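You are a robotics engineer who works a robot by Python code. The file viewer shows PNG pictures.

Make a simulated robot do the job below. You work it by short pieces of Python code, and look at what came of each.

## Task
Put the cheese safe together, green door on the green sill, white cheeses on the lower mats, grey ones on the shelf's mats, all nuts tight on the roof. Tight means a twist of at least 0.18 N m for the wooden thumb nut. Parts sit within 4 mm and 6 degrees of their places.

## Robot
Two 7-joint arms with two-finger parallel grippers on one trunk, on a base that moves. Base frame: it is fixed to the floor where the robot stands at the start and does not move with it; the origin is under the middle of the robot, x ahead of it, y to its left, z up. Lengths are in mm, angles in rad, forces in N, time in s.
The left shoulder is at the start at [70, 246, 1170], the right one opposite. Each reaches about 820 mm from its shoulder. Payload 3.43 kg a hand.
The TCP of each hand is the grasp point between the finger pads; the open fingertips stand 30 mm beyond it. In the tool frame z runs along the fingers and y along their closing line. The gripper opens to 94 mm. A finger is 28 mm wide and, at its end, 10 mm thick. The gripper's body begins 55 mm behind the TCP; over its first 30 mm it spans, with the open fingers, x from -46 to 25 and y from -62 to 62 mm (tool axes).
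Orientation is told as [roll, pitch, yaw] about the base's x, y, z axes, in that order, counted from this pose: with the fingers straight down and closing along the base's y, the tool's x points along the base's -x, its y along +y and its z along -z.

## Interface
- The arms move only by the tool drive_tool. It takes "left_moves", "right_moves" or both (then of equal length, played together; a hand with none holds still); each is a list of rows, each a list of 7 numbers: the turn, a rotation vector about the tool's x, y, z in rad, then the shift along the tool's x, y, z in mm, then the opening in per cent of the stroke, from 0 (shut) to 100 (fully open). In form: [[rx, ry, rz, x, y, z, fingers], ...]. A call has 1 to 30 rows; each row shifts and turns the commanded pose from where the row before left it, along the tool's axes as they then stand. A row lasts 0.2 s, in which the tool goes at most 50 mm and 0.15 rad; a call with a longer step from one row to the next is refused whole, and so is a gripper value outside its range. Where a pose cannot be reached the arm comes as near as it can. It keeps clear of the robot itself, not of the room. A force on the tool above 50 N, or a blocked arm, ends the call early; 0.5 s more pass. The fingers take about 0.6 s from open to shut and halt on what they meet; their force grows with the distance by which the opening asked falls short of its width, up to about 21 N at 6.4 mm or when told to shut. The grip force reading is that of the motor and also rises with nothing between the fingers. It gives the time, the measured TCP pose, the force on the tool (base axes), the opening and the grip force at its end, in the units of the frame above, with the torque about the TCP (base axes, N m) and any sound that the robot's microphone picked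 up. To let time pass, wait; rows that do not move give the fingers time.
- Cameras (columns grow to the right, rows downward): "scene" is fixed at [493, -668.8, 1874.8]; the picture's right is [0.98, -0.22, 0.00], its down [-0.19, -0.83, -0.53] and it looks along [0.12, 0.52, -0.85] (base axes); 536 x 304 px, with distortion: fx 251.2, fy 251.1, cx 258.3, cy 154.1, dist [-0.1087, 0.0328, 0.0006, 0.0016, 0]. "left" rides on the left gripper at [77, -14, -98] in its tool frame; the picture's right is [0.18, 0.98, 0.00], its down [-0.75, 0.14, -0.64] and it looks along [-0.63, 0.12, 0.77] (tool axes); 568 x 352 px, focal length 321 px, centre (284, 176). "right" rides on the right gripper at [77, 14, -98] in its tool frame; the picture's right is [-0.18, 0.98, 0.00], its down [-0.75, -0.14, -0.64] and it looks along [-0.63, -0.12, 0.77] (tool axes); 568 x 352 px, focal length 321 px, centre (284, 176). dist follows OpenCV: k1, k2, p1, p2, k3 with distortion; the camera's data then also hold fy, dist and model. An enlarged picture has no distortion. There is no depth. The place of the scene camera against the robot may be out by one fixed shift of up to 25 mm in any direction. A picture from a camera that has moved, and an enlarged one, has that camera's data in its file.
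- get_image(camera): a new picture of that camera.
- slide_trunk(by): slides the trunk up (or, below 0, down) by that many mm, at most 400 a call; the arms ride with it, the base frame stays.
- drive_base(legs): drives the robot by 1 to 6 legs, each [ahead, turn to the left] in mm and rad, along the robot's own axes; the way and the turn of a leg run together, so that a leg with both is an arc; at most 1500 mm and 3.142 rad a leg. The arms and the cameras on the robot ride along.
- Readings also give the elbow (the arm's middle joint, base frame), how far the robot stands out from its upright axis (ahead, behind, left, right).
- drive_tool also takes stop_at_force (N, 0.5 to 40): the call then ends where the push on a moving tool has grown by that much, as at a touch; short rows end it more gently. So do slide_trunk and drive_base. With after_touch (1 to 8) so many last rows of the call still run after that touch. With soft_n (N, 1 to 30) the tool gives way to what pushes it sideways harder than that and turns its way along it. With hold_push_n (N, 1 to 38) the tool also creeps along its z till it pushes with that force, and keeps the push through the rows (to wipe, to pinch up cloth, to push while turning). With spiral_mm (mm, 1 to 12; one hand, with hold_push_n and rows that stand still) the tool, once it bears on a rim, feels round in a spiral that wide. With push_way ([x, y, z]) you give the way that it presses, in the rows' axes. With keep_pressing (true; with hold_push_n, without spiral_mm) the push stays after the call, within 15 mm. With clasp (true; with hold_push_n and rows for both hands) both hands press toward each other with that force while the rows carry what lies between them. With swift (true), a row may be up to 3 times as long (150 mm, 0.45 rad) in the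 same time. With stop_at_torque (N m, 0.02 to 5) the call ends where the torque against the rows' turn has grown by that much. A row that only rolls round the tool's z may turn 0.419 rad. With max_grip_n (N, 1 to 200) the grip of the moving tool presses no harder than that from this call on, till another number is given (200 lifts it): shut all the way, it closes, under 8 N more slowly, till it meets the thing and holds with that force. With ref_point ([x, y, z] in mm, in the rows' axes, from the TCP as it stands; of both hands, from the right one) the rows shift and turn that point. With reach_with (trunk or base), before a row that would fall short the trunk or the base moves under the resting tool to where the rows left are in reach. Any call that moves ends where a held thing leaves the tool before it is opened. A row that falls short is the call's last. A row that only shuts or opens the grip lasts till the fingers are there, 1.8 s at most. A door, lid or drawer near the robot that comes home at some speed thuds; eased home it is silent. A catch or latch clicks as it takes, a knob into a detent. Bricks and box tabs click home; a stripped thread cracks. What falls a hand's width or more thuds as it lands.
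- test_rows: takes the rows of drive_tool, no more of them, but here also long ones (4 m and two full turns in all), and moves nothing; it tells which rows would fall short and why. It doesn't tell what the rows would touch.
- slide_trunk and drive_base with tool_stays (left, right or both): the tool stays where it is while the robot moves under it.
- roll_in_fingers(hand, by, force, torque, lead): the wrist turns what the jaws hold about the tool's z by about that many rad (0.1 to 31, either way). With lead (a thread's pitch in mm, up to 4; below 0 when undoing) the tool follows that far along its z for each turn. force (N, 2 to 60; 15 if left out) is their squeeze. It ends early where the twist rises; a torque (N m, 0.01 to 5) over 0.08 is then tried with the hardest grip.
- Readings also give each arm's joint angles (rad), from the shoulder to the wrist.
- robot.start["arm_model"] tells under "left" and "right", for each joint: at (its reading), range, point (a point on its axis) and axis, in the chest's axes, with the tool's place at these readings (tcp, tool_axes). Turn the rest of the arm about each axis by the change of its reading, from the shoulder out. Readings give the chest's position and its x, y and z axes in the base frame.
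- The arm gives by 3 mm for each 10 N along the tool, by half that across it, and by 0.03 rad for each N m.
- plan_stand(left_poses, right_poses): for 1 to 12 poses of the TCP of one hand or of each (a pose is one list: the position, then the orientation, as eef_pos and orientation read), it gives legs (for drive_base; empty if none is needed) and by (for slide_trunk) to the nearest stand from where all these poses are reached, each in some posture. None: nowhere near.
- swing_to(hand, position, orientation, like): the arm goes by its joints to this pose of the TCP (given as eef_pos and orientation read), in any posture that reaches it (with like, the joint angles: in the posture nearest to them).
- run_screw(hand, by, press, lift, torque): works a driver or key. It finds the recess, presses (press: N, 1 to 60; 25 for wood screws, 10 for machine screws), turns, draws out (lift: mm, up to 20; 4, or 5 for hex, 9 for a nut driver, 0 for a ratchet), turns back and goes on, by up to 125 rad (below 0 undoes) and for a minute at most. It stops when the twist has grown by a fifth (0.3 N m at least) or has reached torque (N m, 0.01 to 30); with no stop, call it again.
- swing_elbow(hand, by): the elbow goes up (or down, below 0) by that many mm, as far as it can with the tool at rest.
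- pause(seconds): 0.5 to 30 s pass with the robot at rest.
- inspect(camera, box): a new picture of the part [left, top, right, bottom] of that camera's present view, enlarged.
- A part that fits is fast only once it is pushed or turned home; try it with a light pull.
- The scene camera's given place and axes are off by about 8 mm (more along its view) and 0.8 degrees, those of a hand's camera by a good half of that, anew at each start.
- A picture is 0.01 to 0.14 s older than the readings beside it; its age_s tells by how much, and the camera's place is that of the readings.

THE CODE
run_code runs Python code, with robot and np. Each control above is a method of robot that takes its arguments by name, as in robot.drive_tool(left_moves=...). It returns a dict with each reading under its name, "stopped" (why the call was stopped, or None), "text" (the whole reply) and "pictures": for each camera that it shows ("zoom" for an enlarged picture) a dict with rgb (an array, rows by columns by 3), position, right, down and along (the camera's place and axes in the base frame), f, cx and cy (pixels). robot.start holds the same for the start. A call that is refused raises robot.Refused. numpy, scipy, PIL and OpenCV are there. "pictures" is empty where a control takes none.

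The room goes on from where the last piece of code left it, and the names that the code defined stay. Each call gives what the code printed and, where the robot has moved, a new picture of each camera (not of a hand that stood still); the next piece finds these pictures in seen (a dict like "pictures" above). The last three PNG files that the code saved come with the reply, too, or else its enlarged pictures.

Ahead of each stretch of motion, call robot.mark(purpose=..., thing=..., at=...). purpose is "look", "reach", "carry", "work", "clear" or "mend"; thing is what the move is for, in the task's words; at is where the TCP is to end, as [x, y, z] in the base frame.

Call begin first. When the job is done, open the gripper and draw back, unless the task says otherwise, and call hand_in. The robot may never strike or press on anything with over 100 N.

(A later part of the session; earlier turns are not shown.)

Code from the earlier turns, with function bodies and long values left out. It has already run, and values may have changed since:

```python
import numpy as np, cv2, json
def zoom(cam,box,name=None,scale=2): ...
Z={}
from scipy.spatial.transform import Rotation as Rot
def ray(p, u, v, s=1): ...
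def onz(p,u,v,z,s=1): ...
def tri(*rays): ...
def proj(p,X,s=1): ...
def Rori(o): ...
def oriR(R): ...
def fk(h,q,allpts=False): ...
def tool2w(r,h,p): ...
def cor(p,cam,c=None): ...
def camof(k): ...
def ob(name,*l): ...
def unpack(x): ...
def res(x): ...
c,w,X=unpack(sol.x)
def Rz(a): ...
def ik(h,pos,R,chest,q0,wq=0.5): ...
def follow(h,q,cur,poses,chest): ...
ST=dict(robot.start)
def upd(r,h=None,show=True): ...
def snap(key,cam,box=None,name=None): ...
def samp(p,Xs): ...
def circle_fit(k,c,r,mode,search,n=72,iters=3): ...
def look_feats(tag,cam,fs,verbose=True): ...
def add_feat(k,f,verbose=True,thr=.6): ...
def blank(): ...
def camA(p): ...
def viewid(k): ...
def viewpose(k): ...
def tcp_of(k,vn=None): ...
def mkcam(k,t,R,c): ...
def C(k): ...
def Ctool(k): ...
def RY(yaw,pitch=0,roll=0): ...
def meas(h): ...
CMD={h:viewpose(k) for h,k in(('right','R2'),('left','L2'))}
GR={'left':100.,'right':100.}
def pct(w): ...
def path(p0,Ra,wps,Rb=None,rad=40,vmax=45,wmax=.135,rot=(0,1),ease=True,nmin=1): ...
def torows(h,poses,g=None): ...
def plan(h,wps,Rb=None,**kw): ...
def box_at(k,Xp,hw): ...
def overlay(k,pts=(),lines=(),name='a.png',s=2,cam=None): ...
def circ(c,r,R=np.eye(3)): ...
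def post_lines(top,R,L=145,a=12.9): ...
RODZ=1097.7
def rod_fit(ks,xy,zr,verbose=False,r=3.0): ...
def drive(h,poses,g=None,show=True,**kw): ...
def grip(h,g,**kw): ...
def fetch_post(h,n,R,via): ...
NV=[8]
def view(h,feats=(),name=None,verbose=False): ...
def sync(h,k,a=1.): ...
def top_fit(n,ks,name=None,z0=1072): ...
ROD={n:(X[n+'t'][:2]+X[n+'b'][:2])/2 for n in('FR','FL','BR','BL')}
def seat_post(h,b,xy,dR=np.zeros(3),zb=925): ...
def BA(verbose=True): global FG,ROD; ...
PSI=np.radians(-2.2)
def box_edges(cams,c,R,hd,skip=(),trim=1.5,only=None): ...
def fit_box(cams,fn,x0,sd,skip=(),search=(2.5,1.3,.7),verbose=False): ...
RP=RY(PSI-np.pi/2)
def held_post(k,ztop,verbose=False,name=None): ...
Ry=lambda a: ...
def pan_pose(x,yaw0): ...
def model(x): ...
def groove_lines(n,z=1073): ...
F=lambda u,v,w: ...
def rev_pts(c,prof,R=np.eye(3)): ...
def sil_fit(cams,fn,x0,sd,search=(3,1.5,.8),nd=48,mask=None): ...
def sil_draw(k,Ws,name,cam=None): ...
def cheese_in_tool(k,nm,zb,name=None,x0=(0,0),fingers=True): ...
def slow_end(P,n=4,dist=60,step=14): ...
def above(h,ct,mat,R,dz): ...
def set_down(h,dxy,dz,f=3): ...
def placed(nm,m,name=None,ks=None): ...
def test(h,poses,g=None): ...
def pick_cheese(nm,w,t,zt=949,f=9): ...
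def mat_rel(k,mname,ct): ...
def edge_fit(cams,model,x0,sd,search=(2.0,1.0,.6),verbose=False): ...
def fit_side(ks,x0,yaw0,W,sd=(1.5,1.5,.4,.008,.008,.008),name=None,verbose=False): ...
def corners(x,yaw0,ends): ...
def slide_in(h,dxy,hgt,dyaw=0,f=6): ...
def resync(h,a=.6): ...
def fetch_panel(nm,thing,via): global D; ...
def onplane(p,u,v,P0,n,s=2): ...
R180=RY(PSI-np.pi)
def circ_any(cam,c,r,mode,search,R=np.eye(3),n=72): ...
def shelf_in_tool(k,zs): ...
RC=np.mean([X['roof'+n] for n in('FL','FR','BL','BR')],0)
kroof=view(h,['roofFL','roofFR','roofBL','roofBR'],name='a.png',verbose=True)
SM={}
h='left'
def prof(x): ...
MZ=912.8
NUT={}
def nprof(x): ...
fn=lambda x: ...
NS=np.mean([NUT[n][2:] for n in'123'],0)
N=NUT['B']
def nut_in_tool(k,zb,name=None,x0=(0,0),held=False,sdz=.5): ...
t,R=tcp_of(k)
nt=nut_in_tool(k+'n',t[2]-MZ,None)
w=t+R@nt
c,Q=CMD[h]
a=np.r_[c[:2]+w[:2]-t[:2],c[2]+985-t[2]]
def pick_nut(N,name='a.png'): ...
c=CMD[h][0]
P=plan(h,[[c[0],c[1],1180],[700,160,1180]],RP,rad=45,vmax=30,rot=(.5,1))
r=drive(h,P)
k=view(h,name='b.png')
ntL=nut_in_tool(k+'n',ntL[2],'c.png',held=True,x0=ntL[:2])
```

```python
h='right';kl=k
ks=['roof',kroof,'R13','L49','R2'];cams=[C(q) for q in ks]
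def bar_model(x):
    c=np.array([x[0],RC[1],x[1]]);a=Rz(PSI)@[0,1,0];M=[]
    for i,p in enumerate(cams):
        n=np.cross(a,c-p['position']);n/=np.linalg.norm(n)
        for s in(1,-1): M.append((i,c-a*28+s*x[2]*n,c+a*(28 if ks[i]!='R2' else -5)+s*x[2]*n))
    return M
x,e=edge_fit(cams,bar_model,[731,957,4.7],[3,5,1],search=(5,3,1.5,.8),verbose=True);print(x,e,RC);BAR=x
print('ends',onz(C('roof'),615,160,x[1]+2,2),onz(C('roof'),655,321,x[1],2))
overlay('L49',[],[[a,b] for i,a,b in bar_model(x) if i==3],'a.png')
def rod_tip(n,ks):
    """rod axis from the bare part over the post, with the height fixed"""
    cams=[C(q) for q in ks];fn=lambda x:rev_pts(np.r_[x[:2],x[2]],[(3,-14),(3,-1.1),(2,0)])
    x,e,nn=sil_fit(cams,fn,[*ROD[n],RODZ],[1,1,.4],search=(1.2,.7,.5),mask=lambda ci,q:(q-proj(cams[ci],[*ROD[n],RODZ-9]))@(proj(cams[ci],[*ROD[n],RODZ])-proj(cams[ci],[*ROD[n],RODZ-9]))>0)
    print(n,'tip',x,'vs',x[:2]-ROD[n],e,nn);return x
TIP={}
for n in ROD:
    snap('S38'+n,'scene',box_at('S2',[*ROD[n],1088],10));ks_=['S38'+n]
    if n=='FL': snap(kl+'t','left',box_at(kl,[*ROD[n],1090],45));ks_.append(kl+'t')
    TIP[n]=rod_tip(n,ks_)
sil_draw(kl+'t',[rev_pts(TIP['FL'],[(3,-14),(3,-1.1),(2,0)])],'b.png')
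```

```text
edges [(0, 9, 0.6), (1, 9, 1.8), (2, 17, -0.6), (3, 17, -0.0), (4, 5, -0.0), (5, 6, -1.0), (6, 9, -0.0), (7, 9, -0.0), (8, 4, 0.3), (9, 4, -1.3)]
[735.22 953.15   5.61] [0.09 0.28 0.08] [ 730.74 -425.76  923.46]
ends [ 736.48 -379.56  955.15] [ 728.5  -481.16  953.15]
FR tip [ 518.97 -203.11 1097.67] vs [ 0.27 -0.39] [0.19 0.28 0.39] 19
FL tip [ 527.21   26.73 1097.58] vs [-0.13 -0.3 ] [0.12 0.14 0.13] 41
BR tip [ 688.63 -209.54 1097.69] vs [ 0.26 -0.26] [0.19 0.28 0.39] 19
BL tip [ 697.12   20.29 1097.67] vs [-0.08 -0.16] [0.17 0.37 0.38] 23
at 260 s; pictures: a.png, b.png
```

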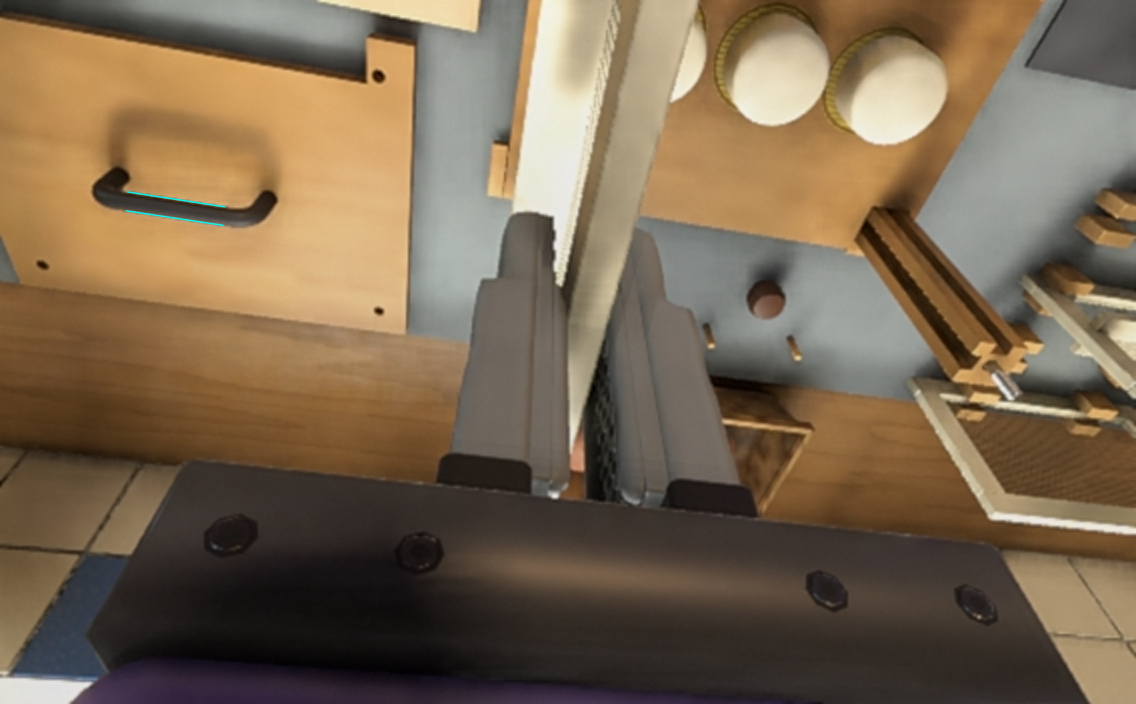

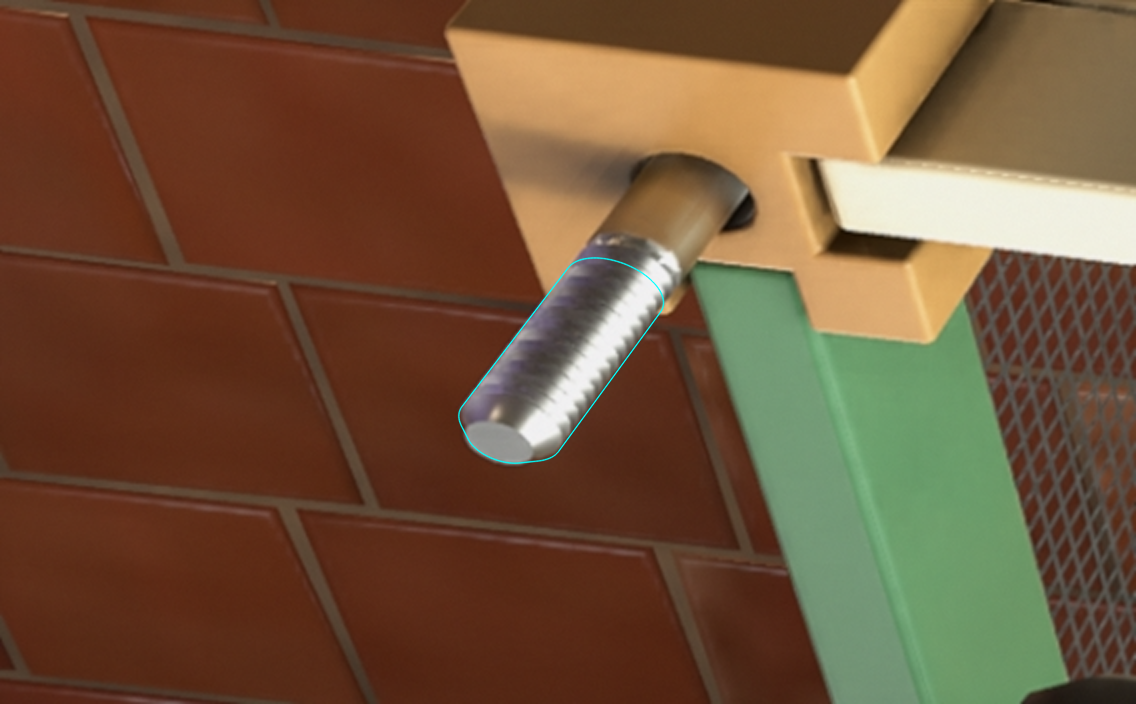

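```python
resync(h,.7);c,Q=CMD[h]
robot.mark(purpose='reach',thing='roof',at=[735,-426,972])
P=plan(h,[[BAR[0],RC[1],1005],[BAR[0],RC[1],972.5]],RP,rad=12,vmax=16);test(h,P)
r=drive(h,P);r=grip(h,0)
k=view(h,name='a.png');t,R=tcp_of(k);k_grip=k
HT={n:R.T@(X['roof'+n]-t) for n in ROD};print(HT)
def holes(k,Pw,names,cam,tag='',thr=.6,Rw=np.eye(3)):
    out={}
    for n in names:
        kk=k+tag+n;uv=proj(C(k),Pw[n]);H,W=Z[k]['rgb'].shape[:2]
        if not(4<uv[0]<W-4 and 4<uv[1]<H-4): continue
        snap(kk,cam,box_at(k,Pw[n],12 if cam=='scene' else 30))
        try: o=circ_any(C(kk),Pw[n],3.95,'dark',3.2,Rw)
        except Exception as ex: continue
        ok=o[2]>thr and abs(o[1]-3.95)<.35;print(kk,o[0]-Pw[n],'r %.2f q %.2f'%o[1:],ok)
        if ok: out[n]=(kk,o[0])
    return out
snap('S39','scene')
Pw={n:X['roof'+n] for n in ROD};a=holes(k,Pw,ROD,h);b=holes('S39',Pw,ROD,'scene')
```

```text
t 261.9 stopped: None
  right eef_pos=[735.8, -424.9, 973.0] orientation=[-0.005, -0.001, -1.608] ft_force=[-0.3, 1.5, -0.7] ft_torque=[0.01, 0.01, 0.0] grip_width=40.5 grip_force=0.1 joint angles=[1.658, 0.492, 1.009, 0.859, 1.559, 1.475, -1.887]
  >> right joints allow a turn about the tool's z of: [4.887, -1.047] | stops so far: 1
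  rows 6 meas-target [0.58 0.86 0.5 ] [-0.81  5.03  1.19]
t 262.5 stopped: None
  right eef_pos=[735.8, -425.0, 973.1] orientation=[-0.005, -0.001, -1.608] ft_force=[-0.9, 0.0, 1.0] ft_torque=[0.01, 0.01, -0.03] grip_width=11.8 grip_force=21.2 joint angles=[1.658, 0.49, 1.009, 0.855, 1.56, 1.477, -1.888]
  >> right joints allow a turn about the tool's z of: [4.887, -1.047] | stops so far: 1
  rows 1 meas-target [0.58 0.76 0.6 ] [-0.81  5.03  1.19]
{'FR': array([-115.74,  -90.03,   50.09]), 'FL': array([114.24, -90.05,  49.85]), 'BR': array([-115.73,   79.92,   49.41]), 'BL': array([114.24,  79.87,  49.19])}
R80FR [-2.07 -1.06  0.  ] r 3.50 q 0.53 False
R80BR [0.36 0.14 0.  ] r 3.97 q 0.65 True
S39FR [-0.13 -0.12  0.  ] r 3.94 q 1.00 True
S39FL [ 0.39 -2.14  0.  ] r 3.70 q 0.50 False
S39BR [ 0.04 -0.22  0.  ] r 4.02 q 1.00 True
S39BL [-0.05  0.58  0.  ] r 3.90 q 0.49 False
at 263 s; pictures: scene, right, a.png
```

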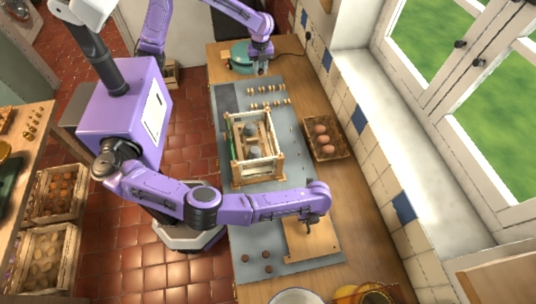

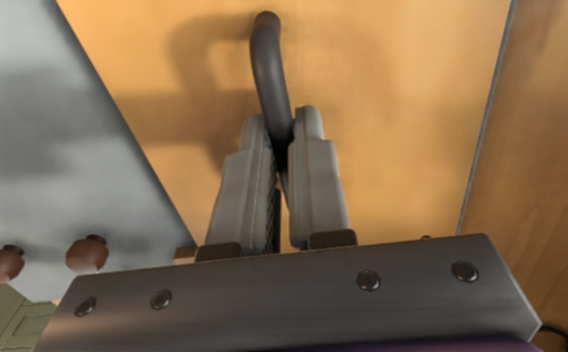

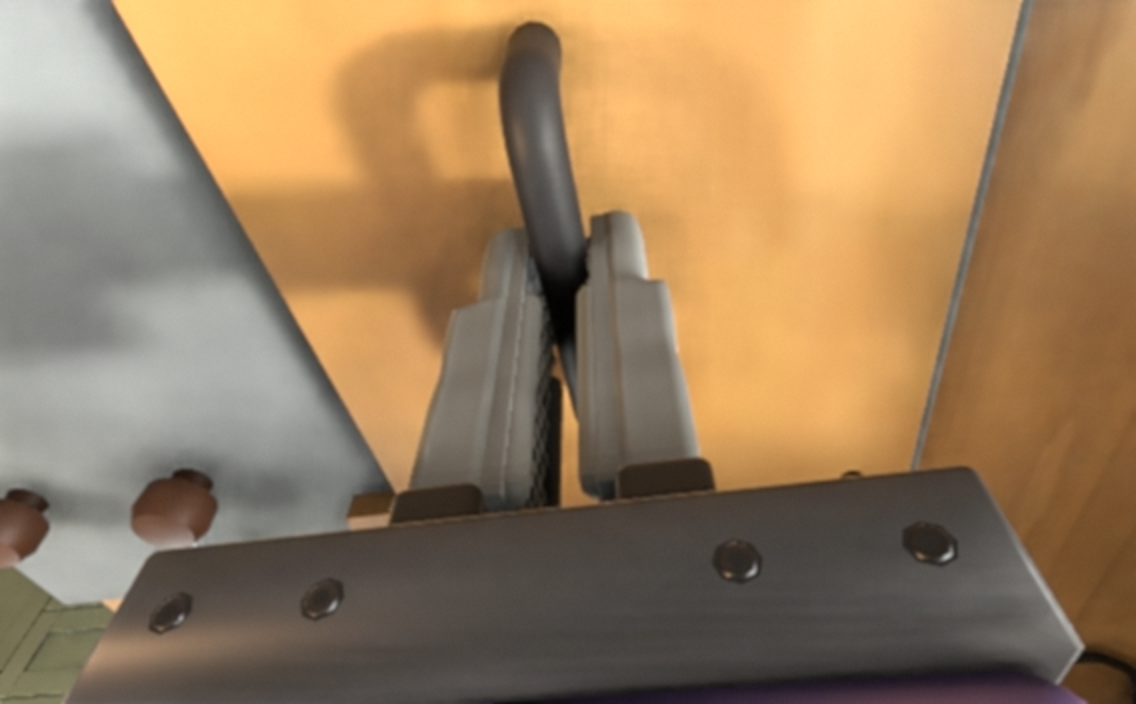

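```python
hc=np.mean(list(HT.values()),0);TC=np.mean([TIP[n][:2] for n in TIP],0);tg=TC-(RP@hc)[:2];c=CMD[h][0];print(tg)
robot.mark(purpose='carry',thing='roof',at=[*tg.round(),1133])
P=plan(h,[[c[0],c[1],1010],[c[0]-12,c[1],1185],[*tg,1185],[*tg,1176]],RP,rad=[15,40,8],vmax=30)+[(np.r_[tg,z],RP) for z in(1170,1165)];test(h,P)
r=drive(h,P)
k=view(h,name='a.png');t,R=tcp_of(k);Pw={n:t+R@HT[n] for n in HT};print(Pw,Rot.from_matrix(R@RP.T).as_rotvec()*1e3)
snap('S40','scene');b=holes('S40',Pw,ROD,'scene');a=holes(k,Pw,['BR'],h)
kl2=view('left');cl=holes(kl2,Pw,['FL','BL'],'left')
snap('S40w','scene',box_at('S2',[608,-150,1100],48),'b.png');snap(kl2+'w','left',[0,150,200,275],'c.png');
```

```text
[613.08 -90.85]
t 268.2 stopped: None
  right eef_pos=[613.4, -91.7, 1164.8] orientation=[-0.007, -0.003, -1.607] ft_force=[0.2, 0.4, -5.0] ft_torque=[0.0, 0.03, 0.04] grip_width=11.8 grip_force=20.9 joint angles=[2.112, 0.274, 1.25, 1.597, 1.573, 1.707, -1.059]
  >> right joints allow a turn about the tool's z of: [4.014, -1.92] | stops so far: 1
  rows 23 meas-target [ 0.32 -0.85 -0.2 ] [-2.74  7.11  2.18]
{'FR': array([ 519.02, -204.24, 1116.38]), 'FL': array([ 527.47,   25.58, 1116.02]), 'BR': array([ 688.86, -210.5 , 1116.08]), 'BL': array([ 697.28,   19.32, 1115.7 ])} [-2.39  5.89  1.53]
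S40FR [0.12 1.54 0.  ] r 3.92 q 1.00 True
S40FL [ 1.99 -2.74  0.  ] r 4.00 q 0.61 True
S40BR [0.21 1.66 0.  ] r 3.93 q 1.00 True
S40BL [1.71 1.78 0.  ] r 2.72 q 0.79 False
R81BR [0.5  0.07 0.  ] r 4.21 q 0.76 True
L82FL [0.35 1.03 0.  ] r 3.90 q 1.00 True
L82BL [0.47 0.3  0.  ] r 4.56 q 0.68 False
at 268 s; pictures: scene, right, a.png, b.png, c.png
```

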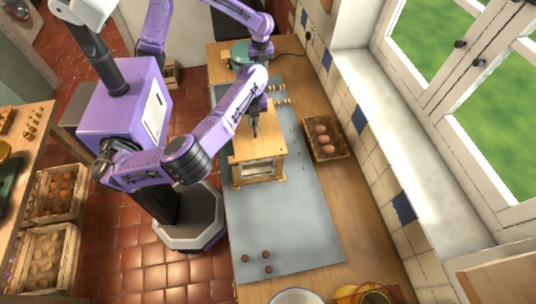

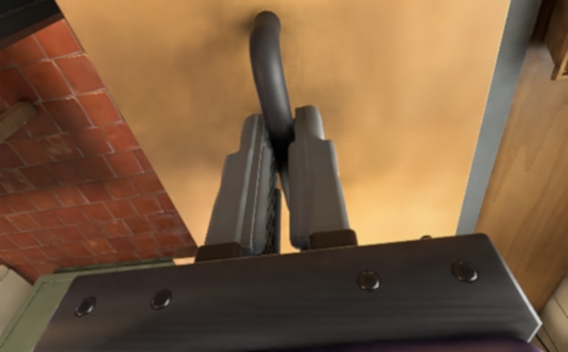

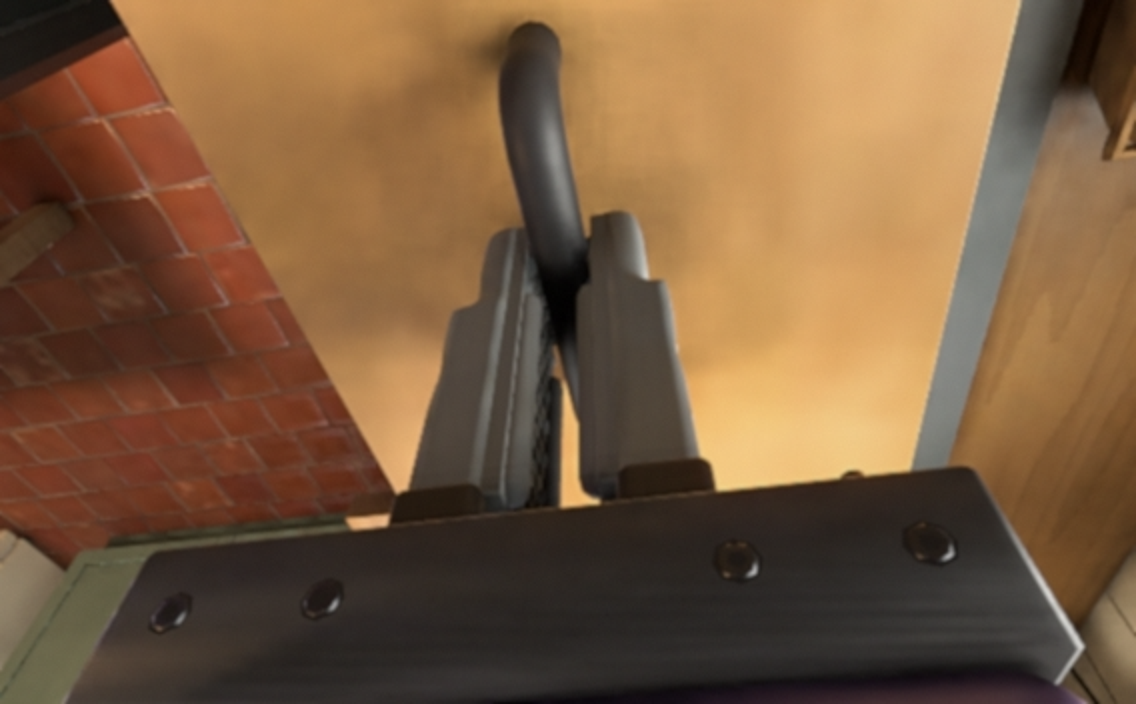

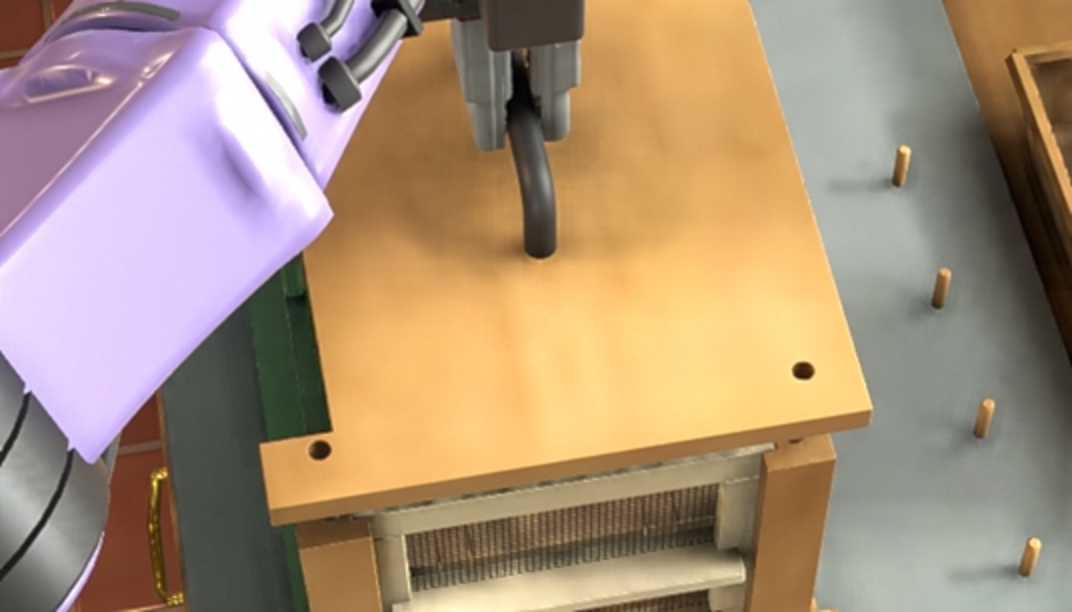

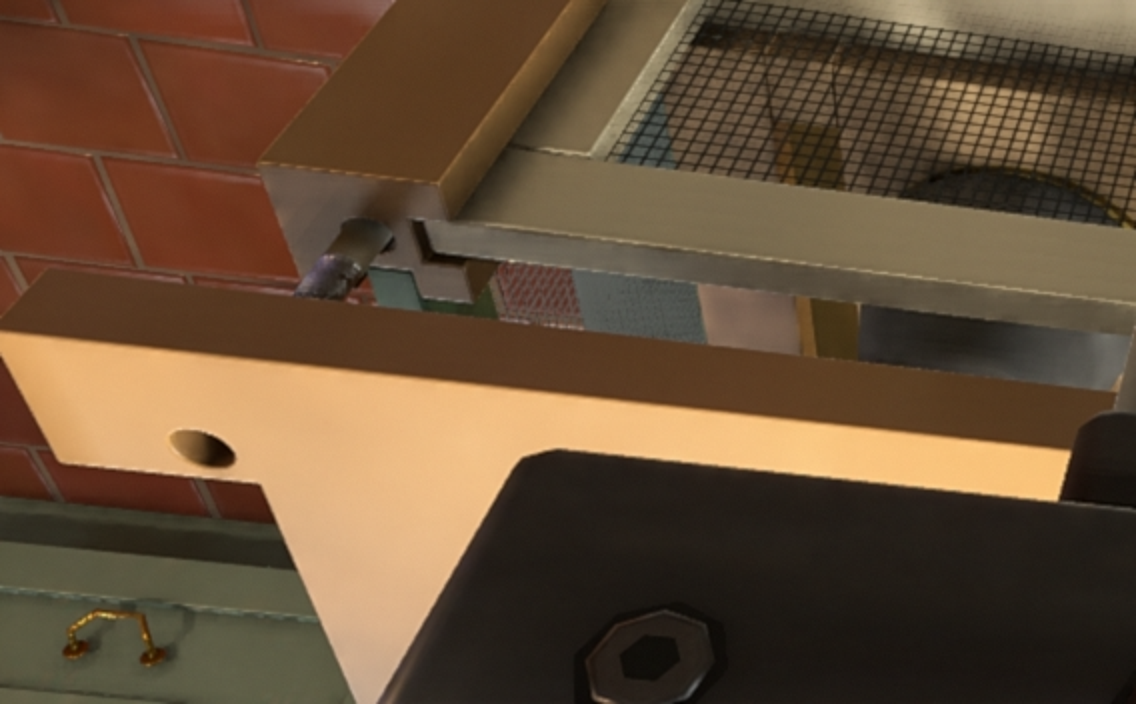

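```python
c,Q=CMD[h];a=c+[-.35,-.3,-3]
P=[(a,Q),(a-[0,0,4],Q),(a-[0,0,10],Q),(a-[0,0,22],Q),(a-[0,0,35],Q)]
r=drive(h,P,stop_at_force=9)
k=view(h);t,R=tcp_of(k);print({n:(t+R@HT[n]).round(1) for n in HT})
snap('S41w','scene',box_at('S2',[608,-150,1080],48),'a.png');snap(kl2+'w2','left',[0,150,200,275],'b.png');
```

```text
t 270.5 stopped: stopped in row 5 (right hand): the force on the tool changed by as much as was asked; the commanded pose now lies on the row's line, as far along as the tool got
  right eef_pos=[612.0, -90.8, 1133.7] orientation=[-0.005, -0.003, -1.607] ft_force=[0.3, 0.0, -3.8] ft_torque=[-0.13, 0.0, 0.04] grip_width=11.8 grip_force=20.9 joint angles=[2.059, 0.278, 1.232, 1.627, 1.546, 1.644, -1.009]
  >> right joints allow a turn about the tool's z of: [4.014, -1.92] | stops so far: 1 | stopped in row 5 (right hand): the force on the tool changed by as much as was asked; the commanded pose now lies on the row's line, as far along as the tool got
  rows 5 meas-target [-0.73  0.35  6.7 ] [-2.81  5.11  2.19]
{'FR': array([ 518.5, -203.1, 1084.9]), 'FL': array([ 526.8,   26.8, 1084.6]), 'BR': array([ 688.3, -209.3, 1084.7]), 'BL': array([ 696.7,   20.6, 1084.4])}
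at 271 s; pictures: scene, right, a.png, b.png
```

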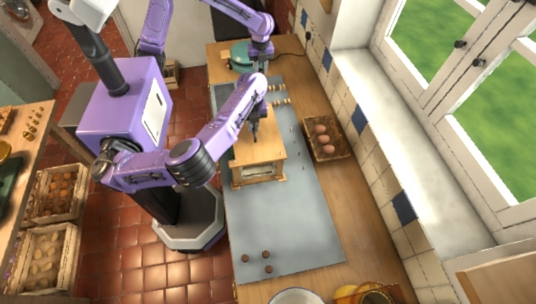

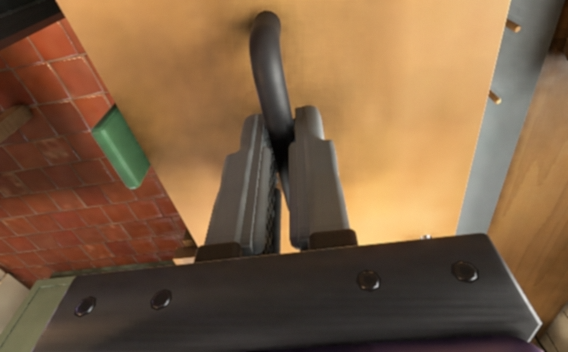

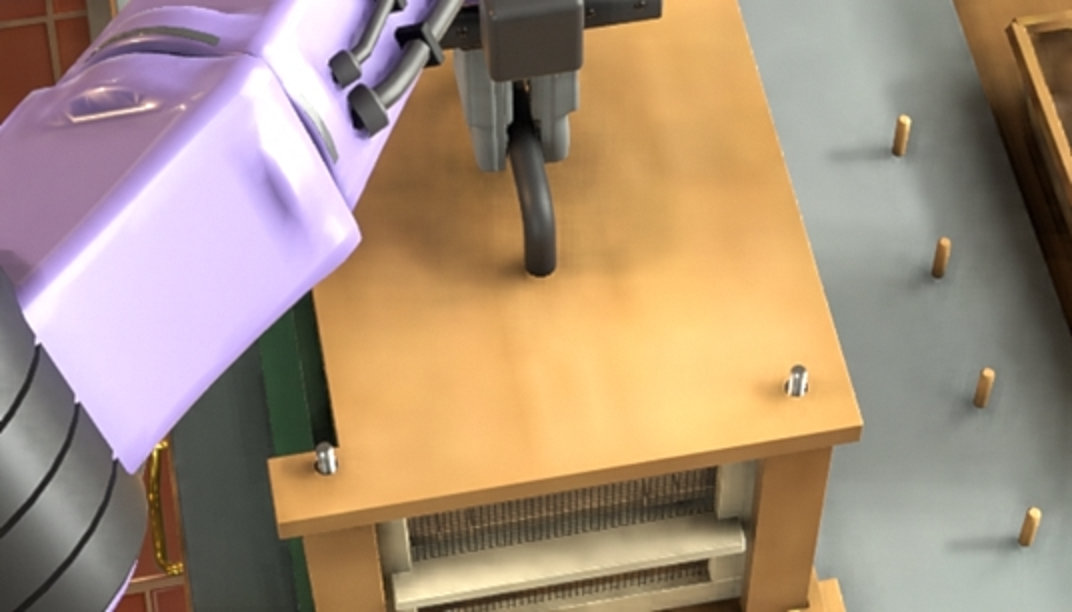

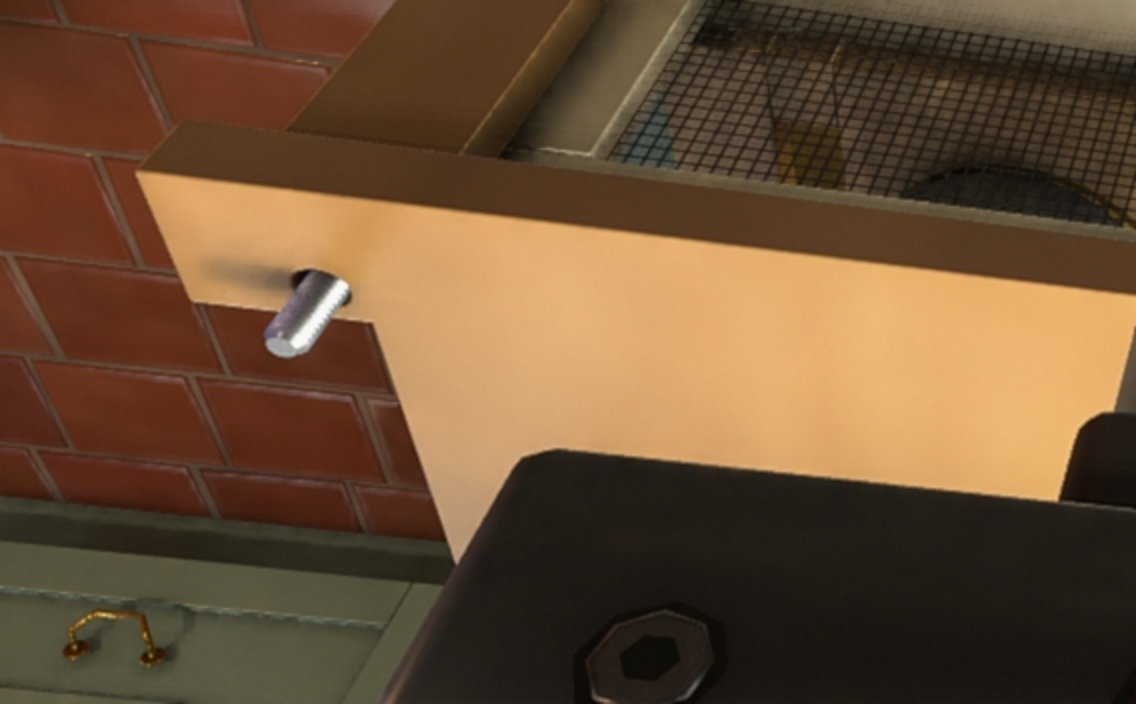

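```python
print('bowl',[onz(C('S40'),296,288,z).round() for z in(950,1000,1050)])
robot.mark(purpose='clear',thing='roof',at=[613,-91,1180])
grip(h,pct(40),show=False);resync(h)
c=CMD[h][0];N=NUT['2']
robot.mark(purpose='reach',thing='thumb nut',at=[*N[:2].round(),946])
P=slow_end(plan(h,[[c[0],c[1],1185],[*N[:2],1170],[*N[:2],1005]],RP,rad=[25,60],vmax=38),dist=40,step=18);test(h,P)
r=drive(h,P,np.interp(np.arange(len(P)),[4,8],[pct(40),pct(52)]))
ROOFZ=1084.5
for n in ROD:
    snap('S42'+n,'scene',box_at('S2',[*ROD[n],1088],10));TIP[n]=rod_tip(n,['S42'+n])
snap('S42','scene',box_at('S2',[608,-91,1070],55),'c.png')
h='left';resync(h);c=CMD[h][0];tp=TIP['BL']
robot.mark(purpose='carry',thing='thumb nut',at=[*tp[:2].round(),1131])
e=np.r_[tp[:2],RODZ+6]-RP@ntL
P=slow_end(plan(h,[[*e[:2],1180],e],RP,rad=25,vmax=28),dist=25,step=9);test(h,P)
r=drive(h,P)
k=view(h,name='a.png');snap('S43','scene',box_at('S2',[*ROD['BL'],1100],10),'b.png');
```

```text
bowl [array([ 632., -642.,  950.]), array([ 625., -643., 1000.]), array([ 618., -644., 1050.])]
t 275.8 stopped: None
  right eef_pos=[562.5, -510.9, 1006.5] orientation=[0.002, 0.001, -1.609] ft_force=[0.1, 0.2, -1.1] ft_torque=[0.0, -0.02, -0.02] grip_width=52.4 grip_force=0.0 joint angles=[2.105, 1.176, 0.747, 1.66, 1.325, 1.464, -1.789]
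  >> right joints allow a turn about the tool's z of: [4.712, -1.222] | stops so far: 1
  rows 20 meas-target [ 0.29 -1.4   1.5 ] [ 0.92 -2.04  0.19]
FR tip [ 518.98 -202.95 1097.68] vs [ 0.28 -0.23] [0.13 0.27 0.39] 24
FL tip [ 527.51   26.63 1097.65] vs [ 0.17 -0.4 ] [0.14 0.39 0.39] 21
BR tip [ 688.63 -209.62 1097.68] vs [ 0.26 -0.34] [0.16 0.27 0.39] 22
BL tip [ 697.19   20.11 1097.65] vs [-0.   -0.34] [0.17 0.38 0.39] 23
t 278.1 stopped: None
  left eef_pos=[698.5, 20.4, 1139.3] orientation=[-0.002, -0.004, -1.604] ft_force=[-0.5, 0.2, 0.1] ft_torque=[0.0, -0.02, 0.01] grip_width=26.6 grip_force=20.9 joint angles=[2.573, 0.028, 0.351, 1.606, 0.086, -1.192, -0.658]
  >> left joints allow a turn about the tool's z of: [3.84, -1.571] | stops so far: 1
  rows 10 meas-target [1.27 0.51 0.85] [-3.93  2.14  5.19]
at 278 s; pictures: scene, right, left, c.png, a.png, b.png
```

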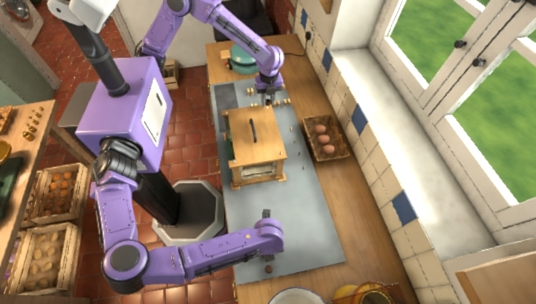

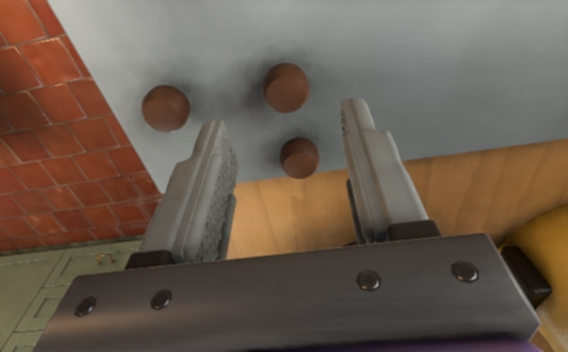

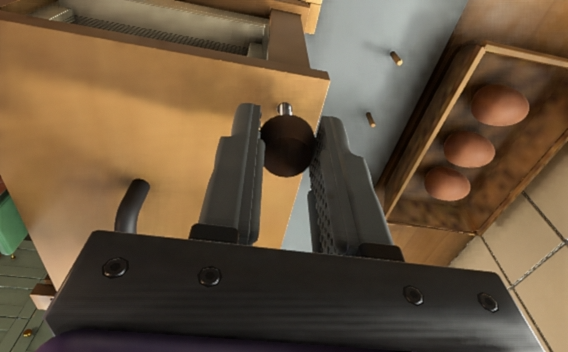

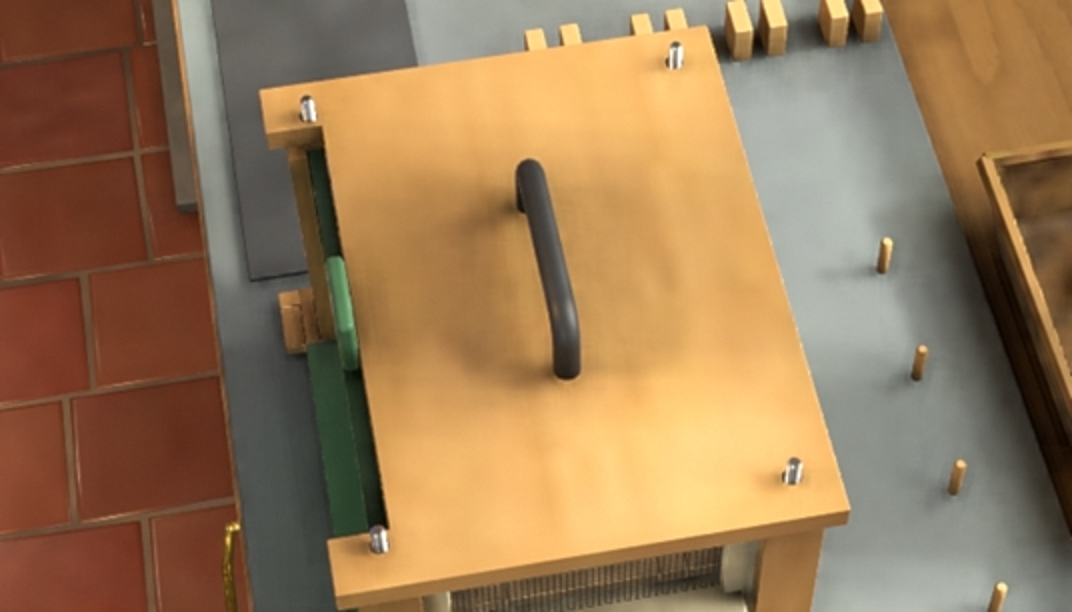

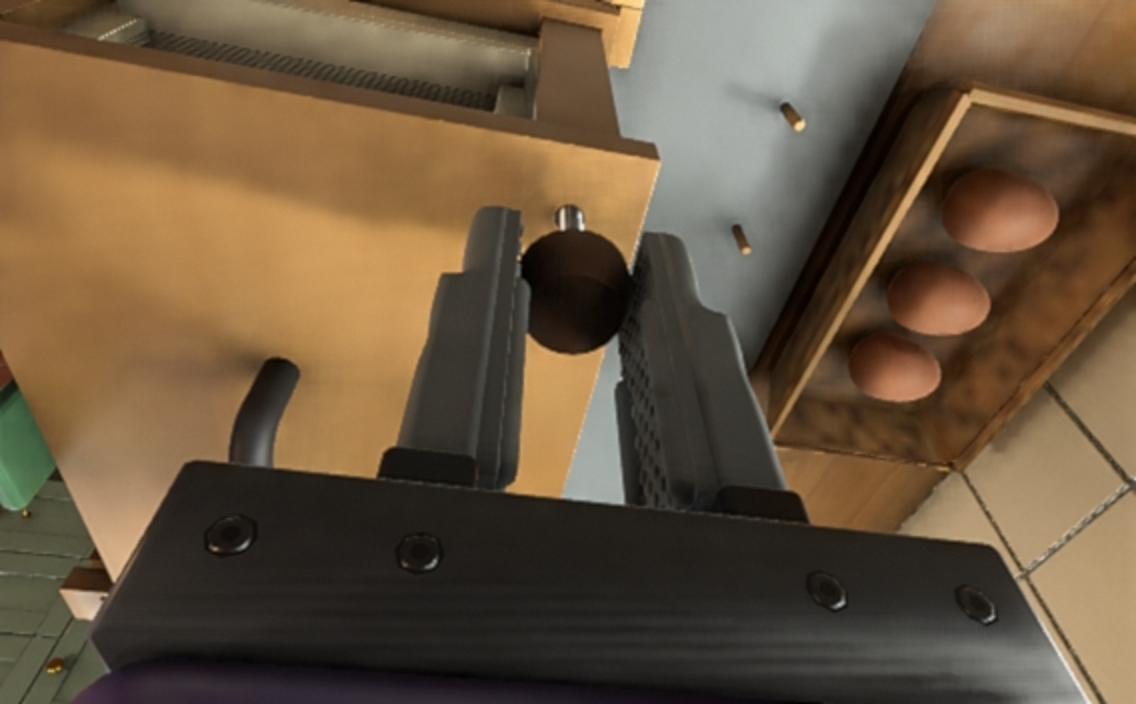

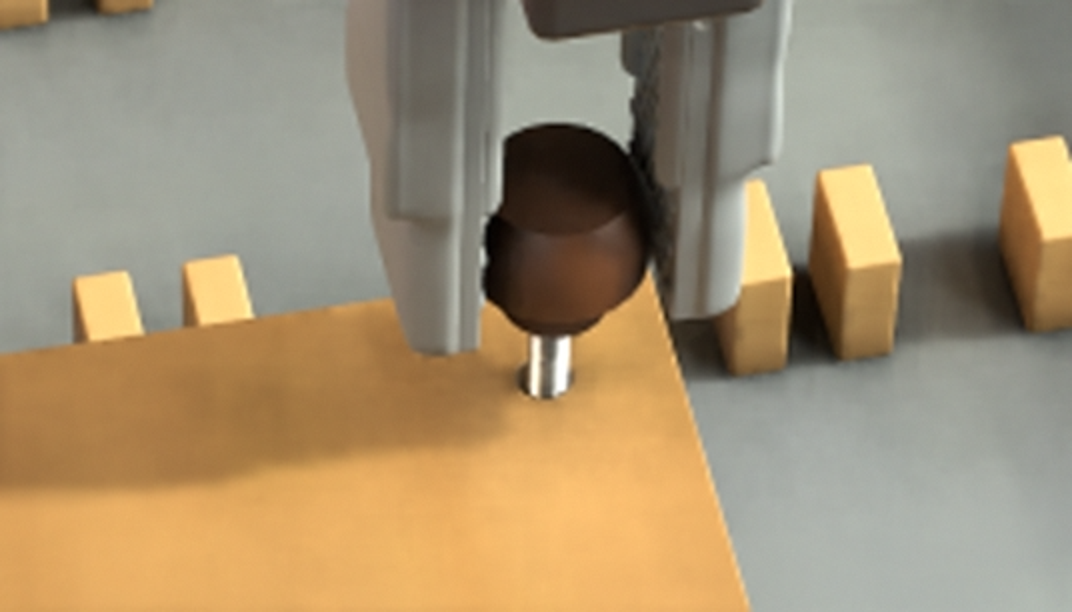

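```python
def nut_offset(k,nt,n,name=None):
    t,R=tcp_of(k);tp=TIP[n];snap(k+'r',h,box_at(k,[*tp[:2],1090],45));cam=C(k+'r')
    nt=nut_in_tool(k+'r',nt[2],None,held=True,x0=nt[:2]);w=t+R@nt
    def model(x):
        d=x[:2]-cam['position'][:2];u=d/np.linalg.norm(d);nn=np.array([-u[1],u[0]]);M=[]
        for s in(1,-1): M.append((0,np.r_[x[:2]+s*2.9*nn,ROOFZ+3],np.r_[x[:2]+s*2.9*nn,ROOFZ+8]))
        return M
    x,e=edge_fit([cam],model,tp[:2],[1,1],search=(1.5,.8,.5));d1=x-w[:2];print('hand camera: rod',x,'nut',w,'rod-nut',d1)
    ks='S%d'%(100+NV[0]);NV[0]+=1;snap(ks,'scene',box_at('S2',[*tp[:2],1105],10))
    fn=lambda x:rev_pts(x[:3],nprof(NS));cs=C(ks);cu=proj(cs,w+[0,0,12])
    y,e,nn=sil_fit([cs],fn,w,[1.5,1.5,.5],search=(2,1,.6),nd=72,mask=lambda ci,q:abs(q[0]-cu[0])<cs['f']*11.5/1000);d2=tp[:2]-y[:2];print('scene: nut',y,e,nn,'rod-nut',d2)
    if name: sil_draw(ks,[fn(y),rev_pts([*tp[:2],ROOFZ],[(3,0),(3,12),(2,13.2)])],name[0]);sil_draw(k+'r',[fn(w),rev_pts([*x,ROOFZ],[(3,0),(3,12),(2,13.2)]),rev_pts([*x,ROOFZ],[(4,0)])],name[1])
    return d1,d2,w,nt
d1,d2,w,ntL=nut_offset(k,ntL,'BL',['a.png','b.png'])
```

```text
nut in tool [ 0.29 -0.03 34.75 -0.  ] [0.32 0.21 0.49] 18
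hand camera: rod [697.89  20.19] nut [ 697.72   20.11 1104.17] rod-nut [0.17 0.08]
scene: nut [ 697.65   19.97 1104.21] [0.18 0.45 0.48] 43 rod-nut [-0.46  0.14]
at 278 s; pictures: a.png, b.png
```

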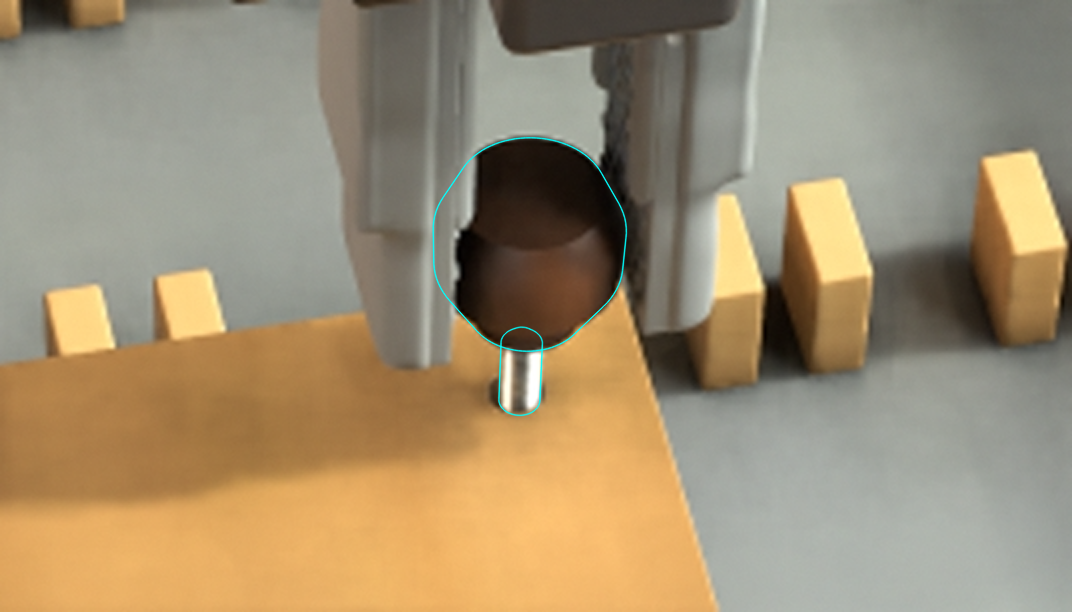

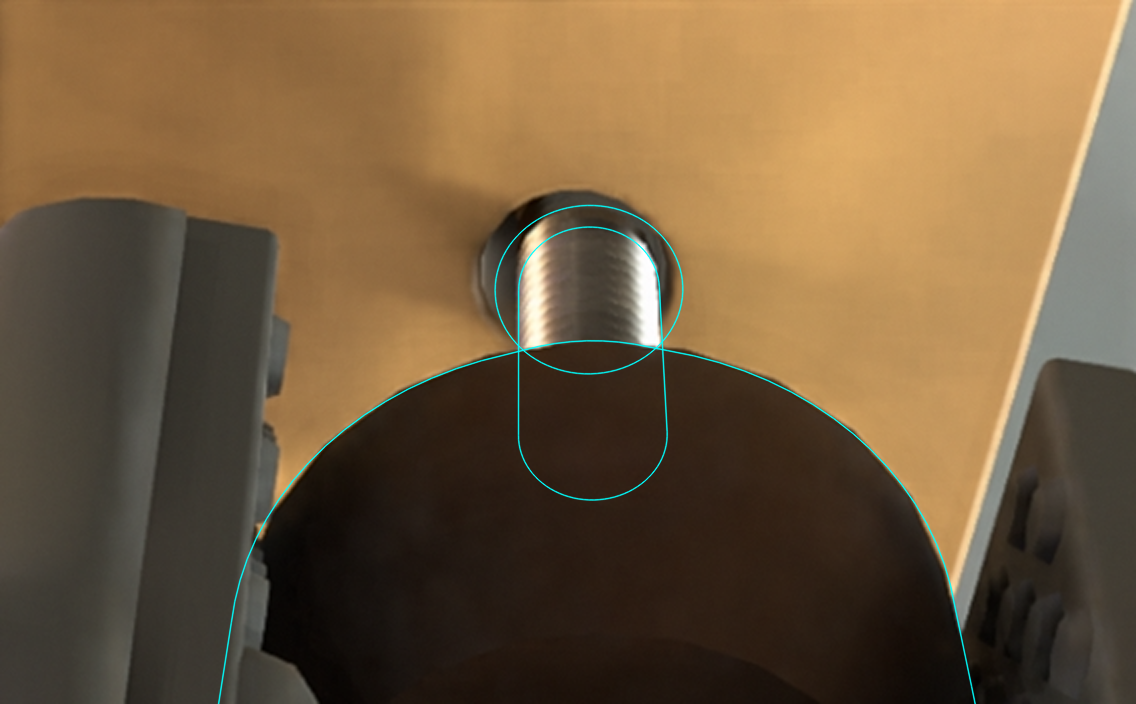

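```python
c,Q=CMD[h];a=c+[-.1,.1,-3]
r=drive(h,[(a,Q),(a-[0,0,3],Q),(a-[0,0,6],Q),(a-[0,0,9],Q),(a-[0,0,12],Q),(a-[0,0,16],Q)],stop_at_force=4)
k=view(h);t,R=tcp_of(k);print('nut bottom',t+R@ntL)
snap('S44','scene',box_at('S2',[*ROD['BL'],1100],10),'a.png');
```

```text
t 279.9 stopped: stopped in row 6 (left hand): the force on the tool changed by as much as was asked; the commanded pose now lies on the row's line, as far along as the tool got
  left eef_pos=[697.0, 21.3, 1125.5] orientation=[-0.001, -0.002, -1.604] ft_force=[-1.0, -0.2, 0.6] ft_torque=[0.04, -0.02, -0.01] grip_width=26.6 grip_force=20.9 joint angles=[2.552, 0.023, 0.346, 1.618, 0.065, -1.15, -0.67]
  >> left joints allow a turn about the tool's z of: [3.84, -1.396] | stops so far: 1 | stopped in row 6 (left hand): the force on the tool changed by as much as was asked; the commanded pose now lies on the row's line, as far along as the tool got
  rows 6 meas-target [-0.13  1.31  6.05] [-1.96  1.07  5.19]
nut bottom [ 696.53   21.34 1090.18]
at 280 s; pictures: scene, left, a.png
```

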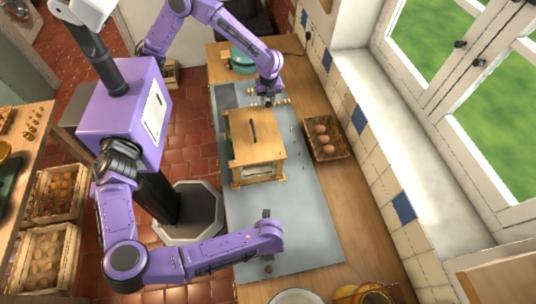

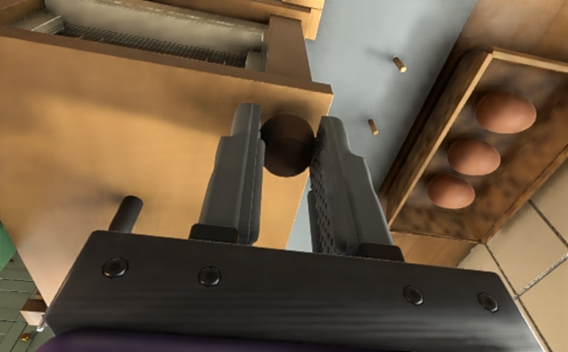

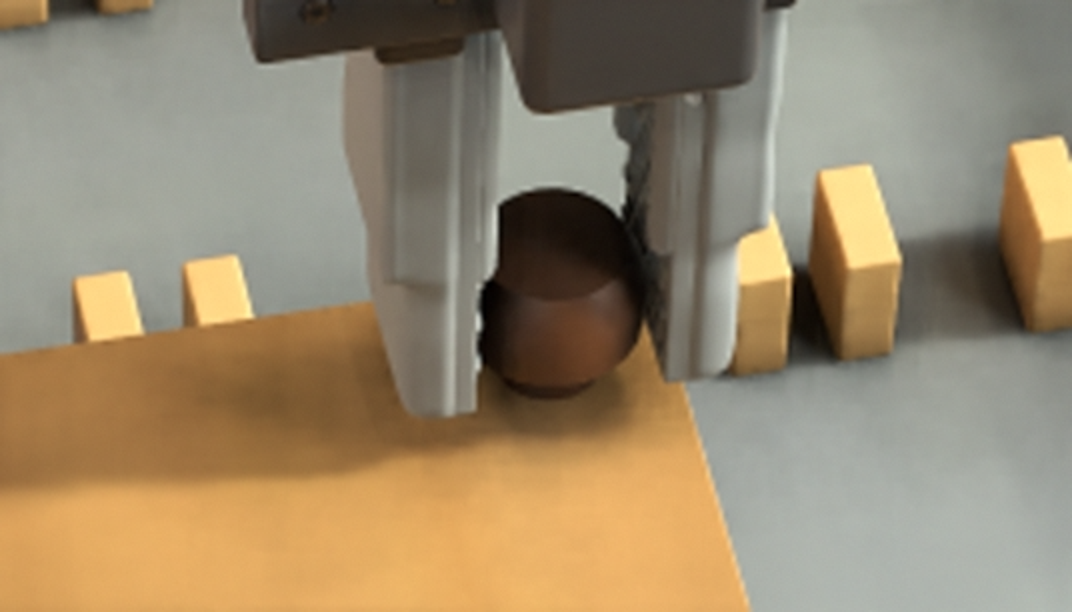

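```python
h='left'
snap('Sn0','scene',box_at('S2',[*TIP['BL'][:2],1105],14),'a.png')
robot.mark(purpose='work',thing='thumb nut',at=[697,21,1120])
r=robot.roll_in_fingers(hand='left',by=12.6,force=15,torque=0.25,lead=1.0);upd(r,h)
print(r['text'])
snap('Sn1','scene',box_at('S2',[*TIP['BL'][:2],1105],14),'b.png')
k=view(h,name='c.png')
```

```text
t 318.5 stopped: None
  left eef_pos=[696.7, 20.9, 1123.9] orientation=[0.003, 0.001, 1.502] ft_force=[0.4, -0.6, 0.0] ft_torque=[0.05, 0.01, -0.06] grip_width=41.3 grip_force=0.2 joint angles=[1.845, 0.62, 1.395, 1.616, -0.747, -1.878, -3.004]
  >> stops so far: 1 | fingers rolled: 12.601 | strokes: 5
t: 318.5
left_eef_pos: [696.7, 20.9, 1123.9]
left_orientation: [0.003, 0.001, 1.502]
left_ft_force: [0.4, -0.6, 0.0]
left_mean force: [-0.14, -0.29, -0.48]
left_ft_torque: [0.05, 0.01, -0.06]
left_grip_width: 41.3
left_grip_force: 0.2
left_joint angles: [1.845, 0.62, 1.395, 1.616, -0.747, -1.878, -3.004]
left_elbow: [542.3, 319.9, 1318.0]
right_eef_pos: [562.2, -511.1, 1006.7]
right_orientation: [0.002, 0.001, -1.609]
right_ft_force: [-0.2, 0.4, 0.1]
right_mean force: [-0.14, 0.01, 0.05]
right_ft_torque: [-0.02, 0.02, -0.02]
right_grip_width: 52.4
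right_grip_force: 0.0
right_joint angles: [2.105, 1.178, 0.747, 1.66, 1.325, 1.464, -1.789]
right_elbow: [243.3, -534.1, 1300.6]
trunk travel left (down, up): [-832.0, 8.0]
robot x, y, heading: [157.2, -1.3, -0.207]
stands out: [582.0, 272.0, 462.0, 578.0]
chest position: [155.8, -0.4, 1252.7]
chest axes: [[0.9796, -0.2009, 0.0], [0.2009, 0.9796, 0.0002], [0.0, -0.0002, 1.0]]
stops so far: 1
fingers rolled: 12.601
strokes: 5
at 319 s; pictures: scene, left, a.png, b.png, c.png
```

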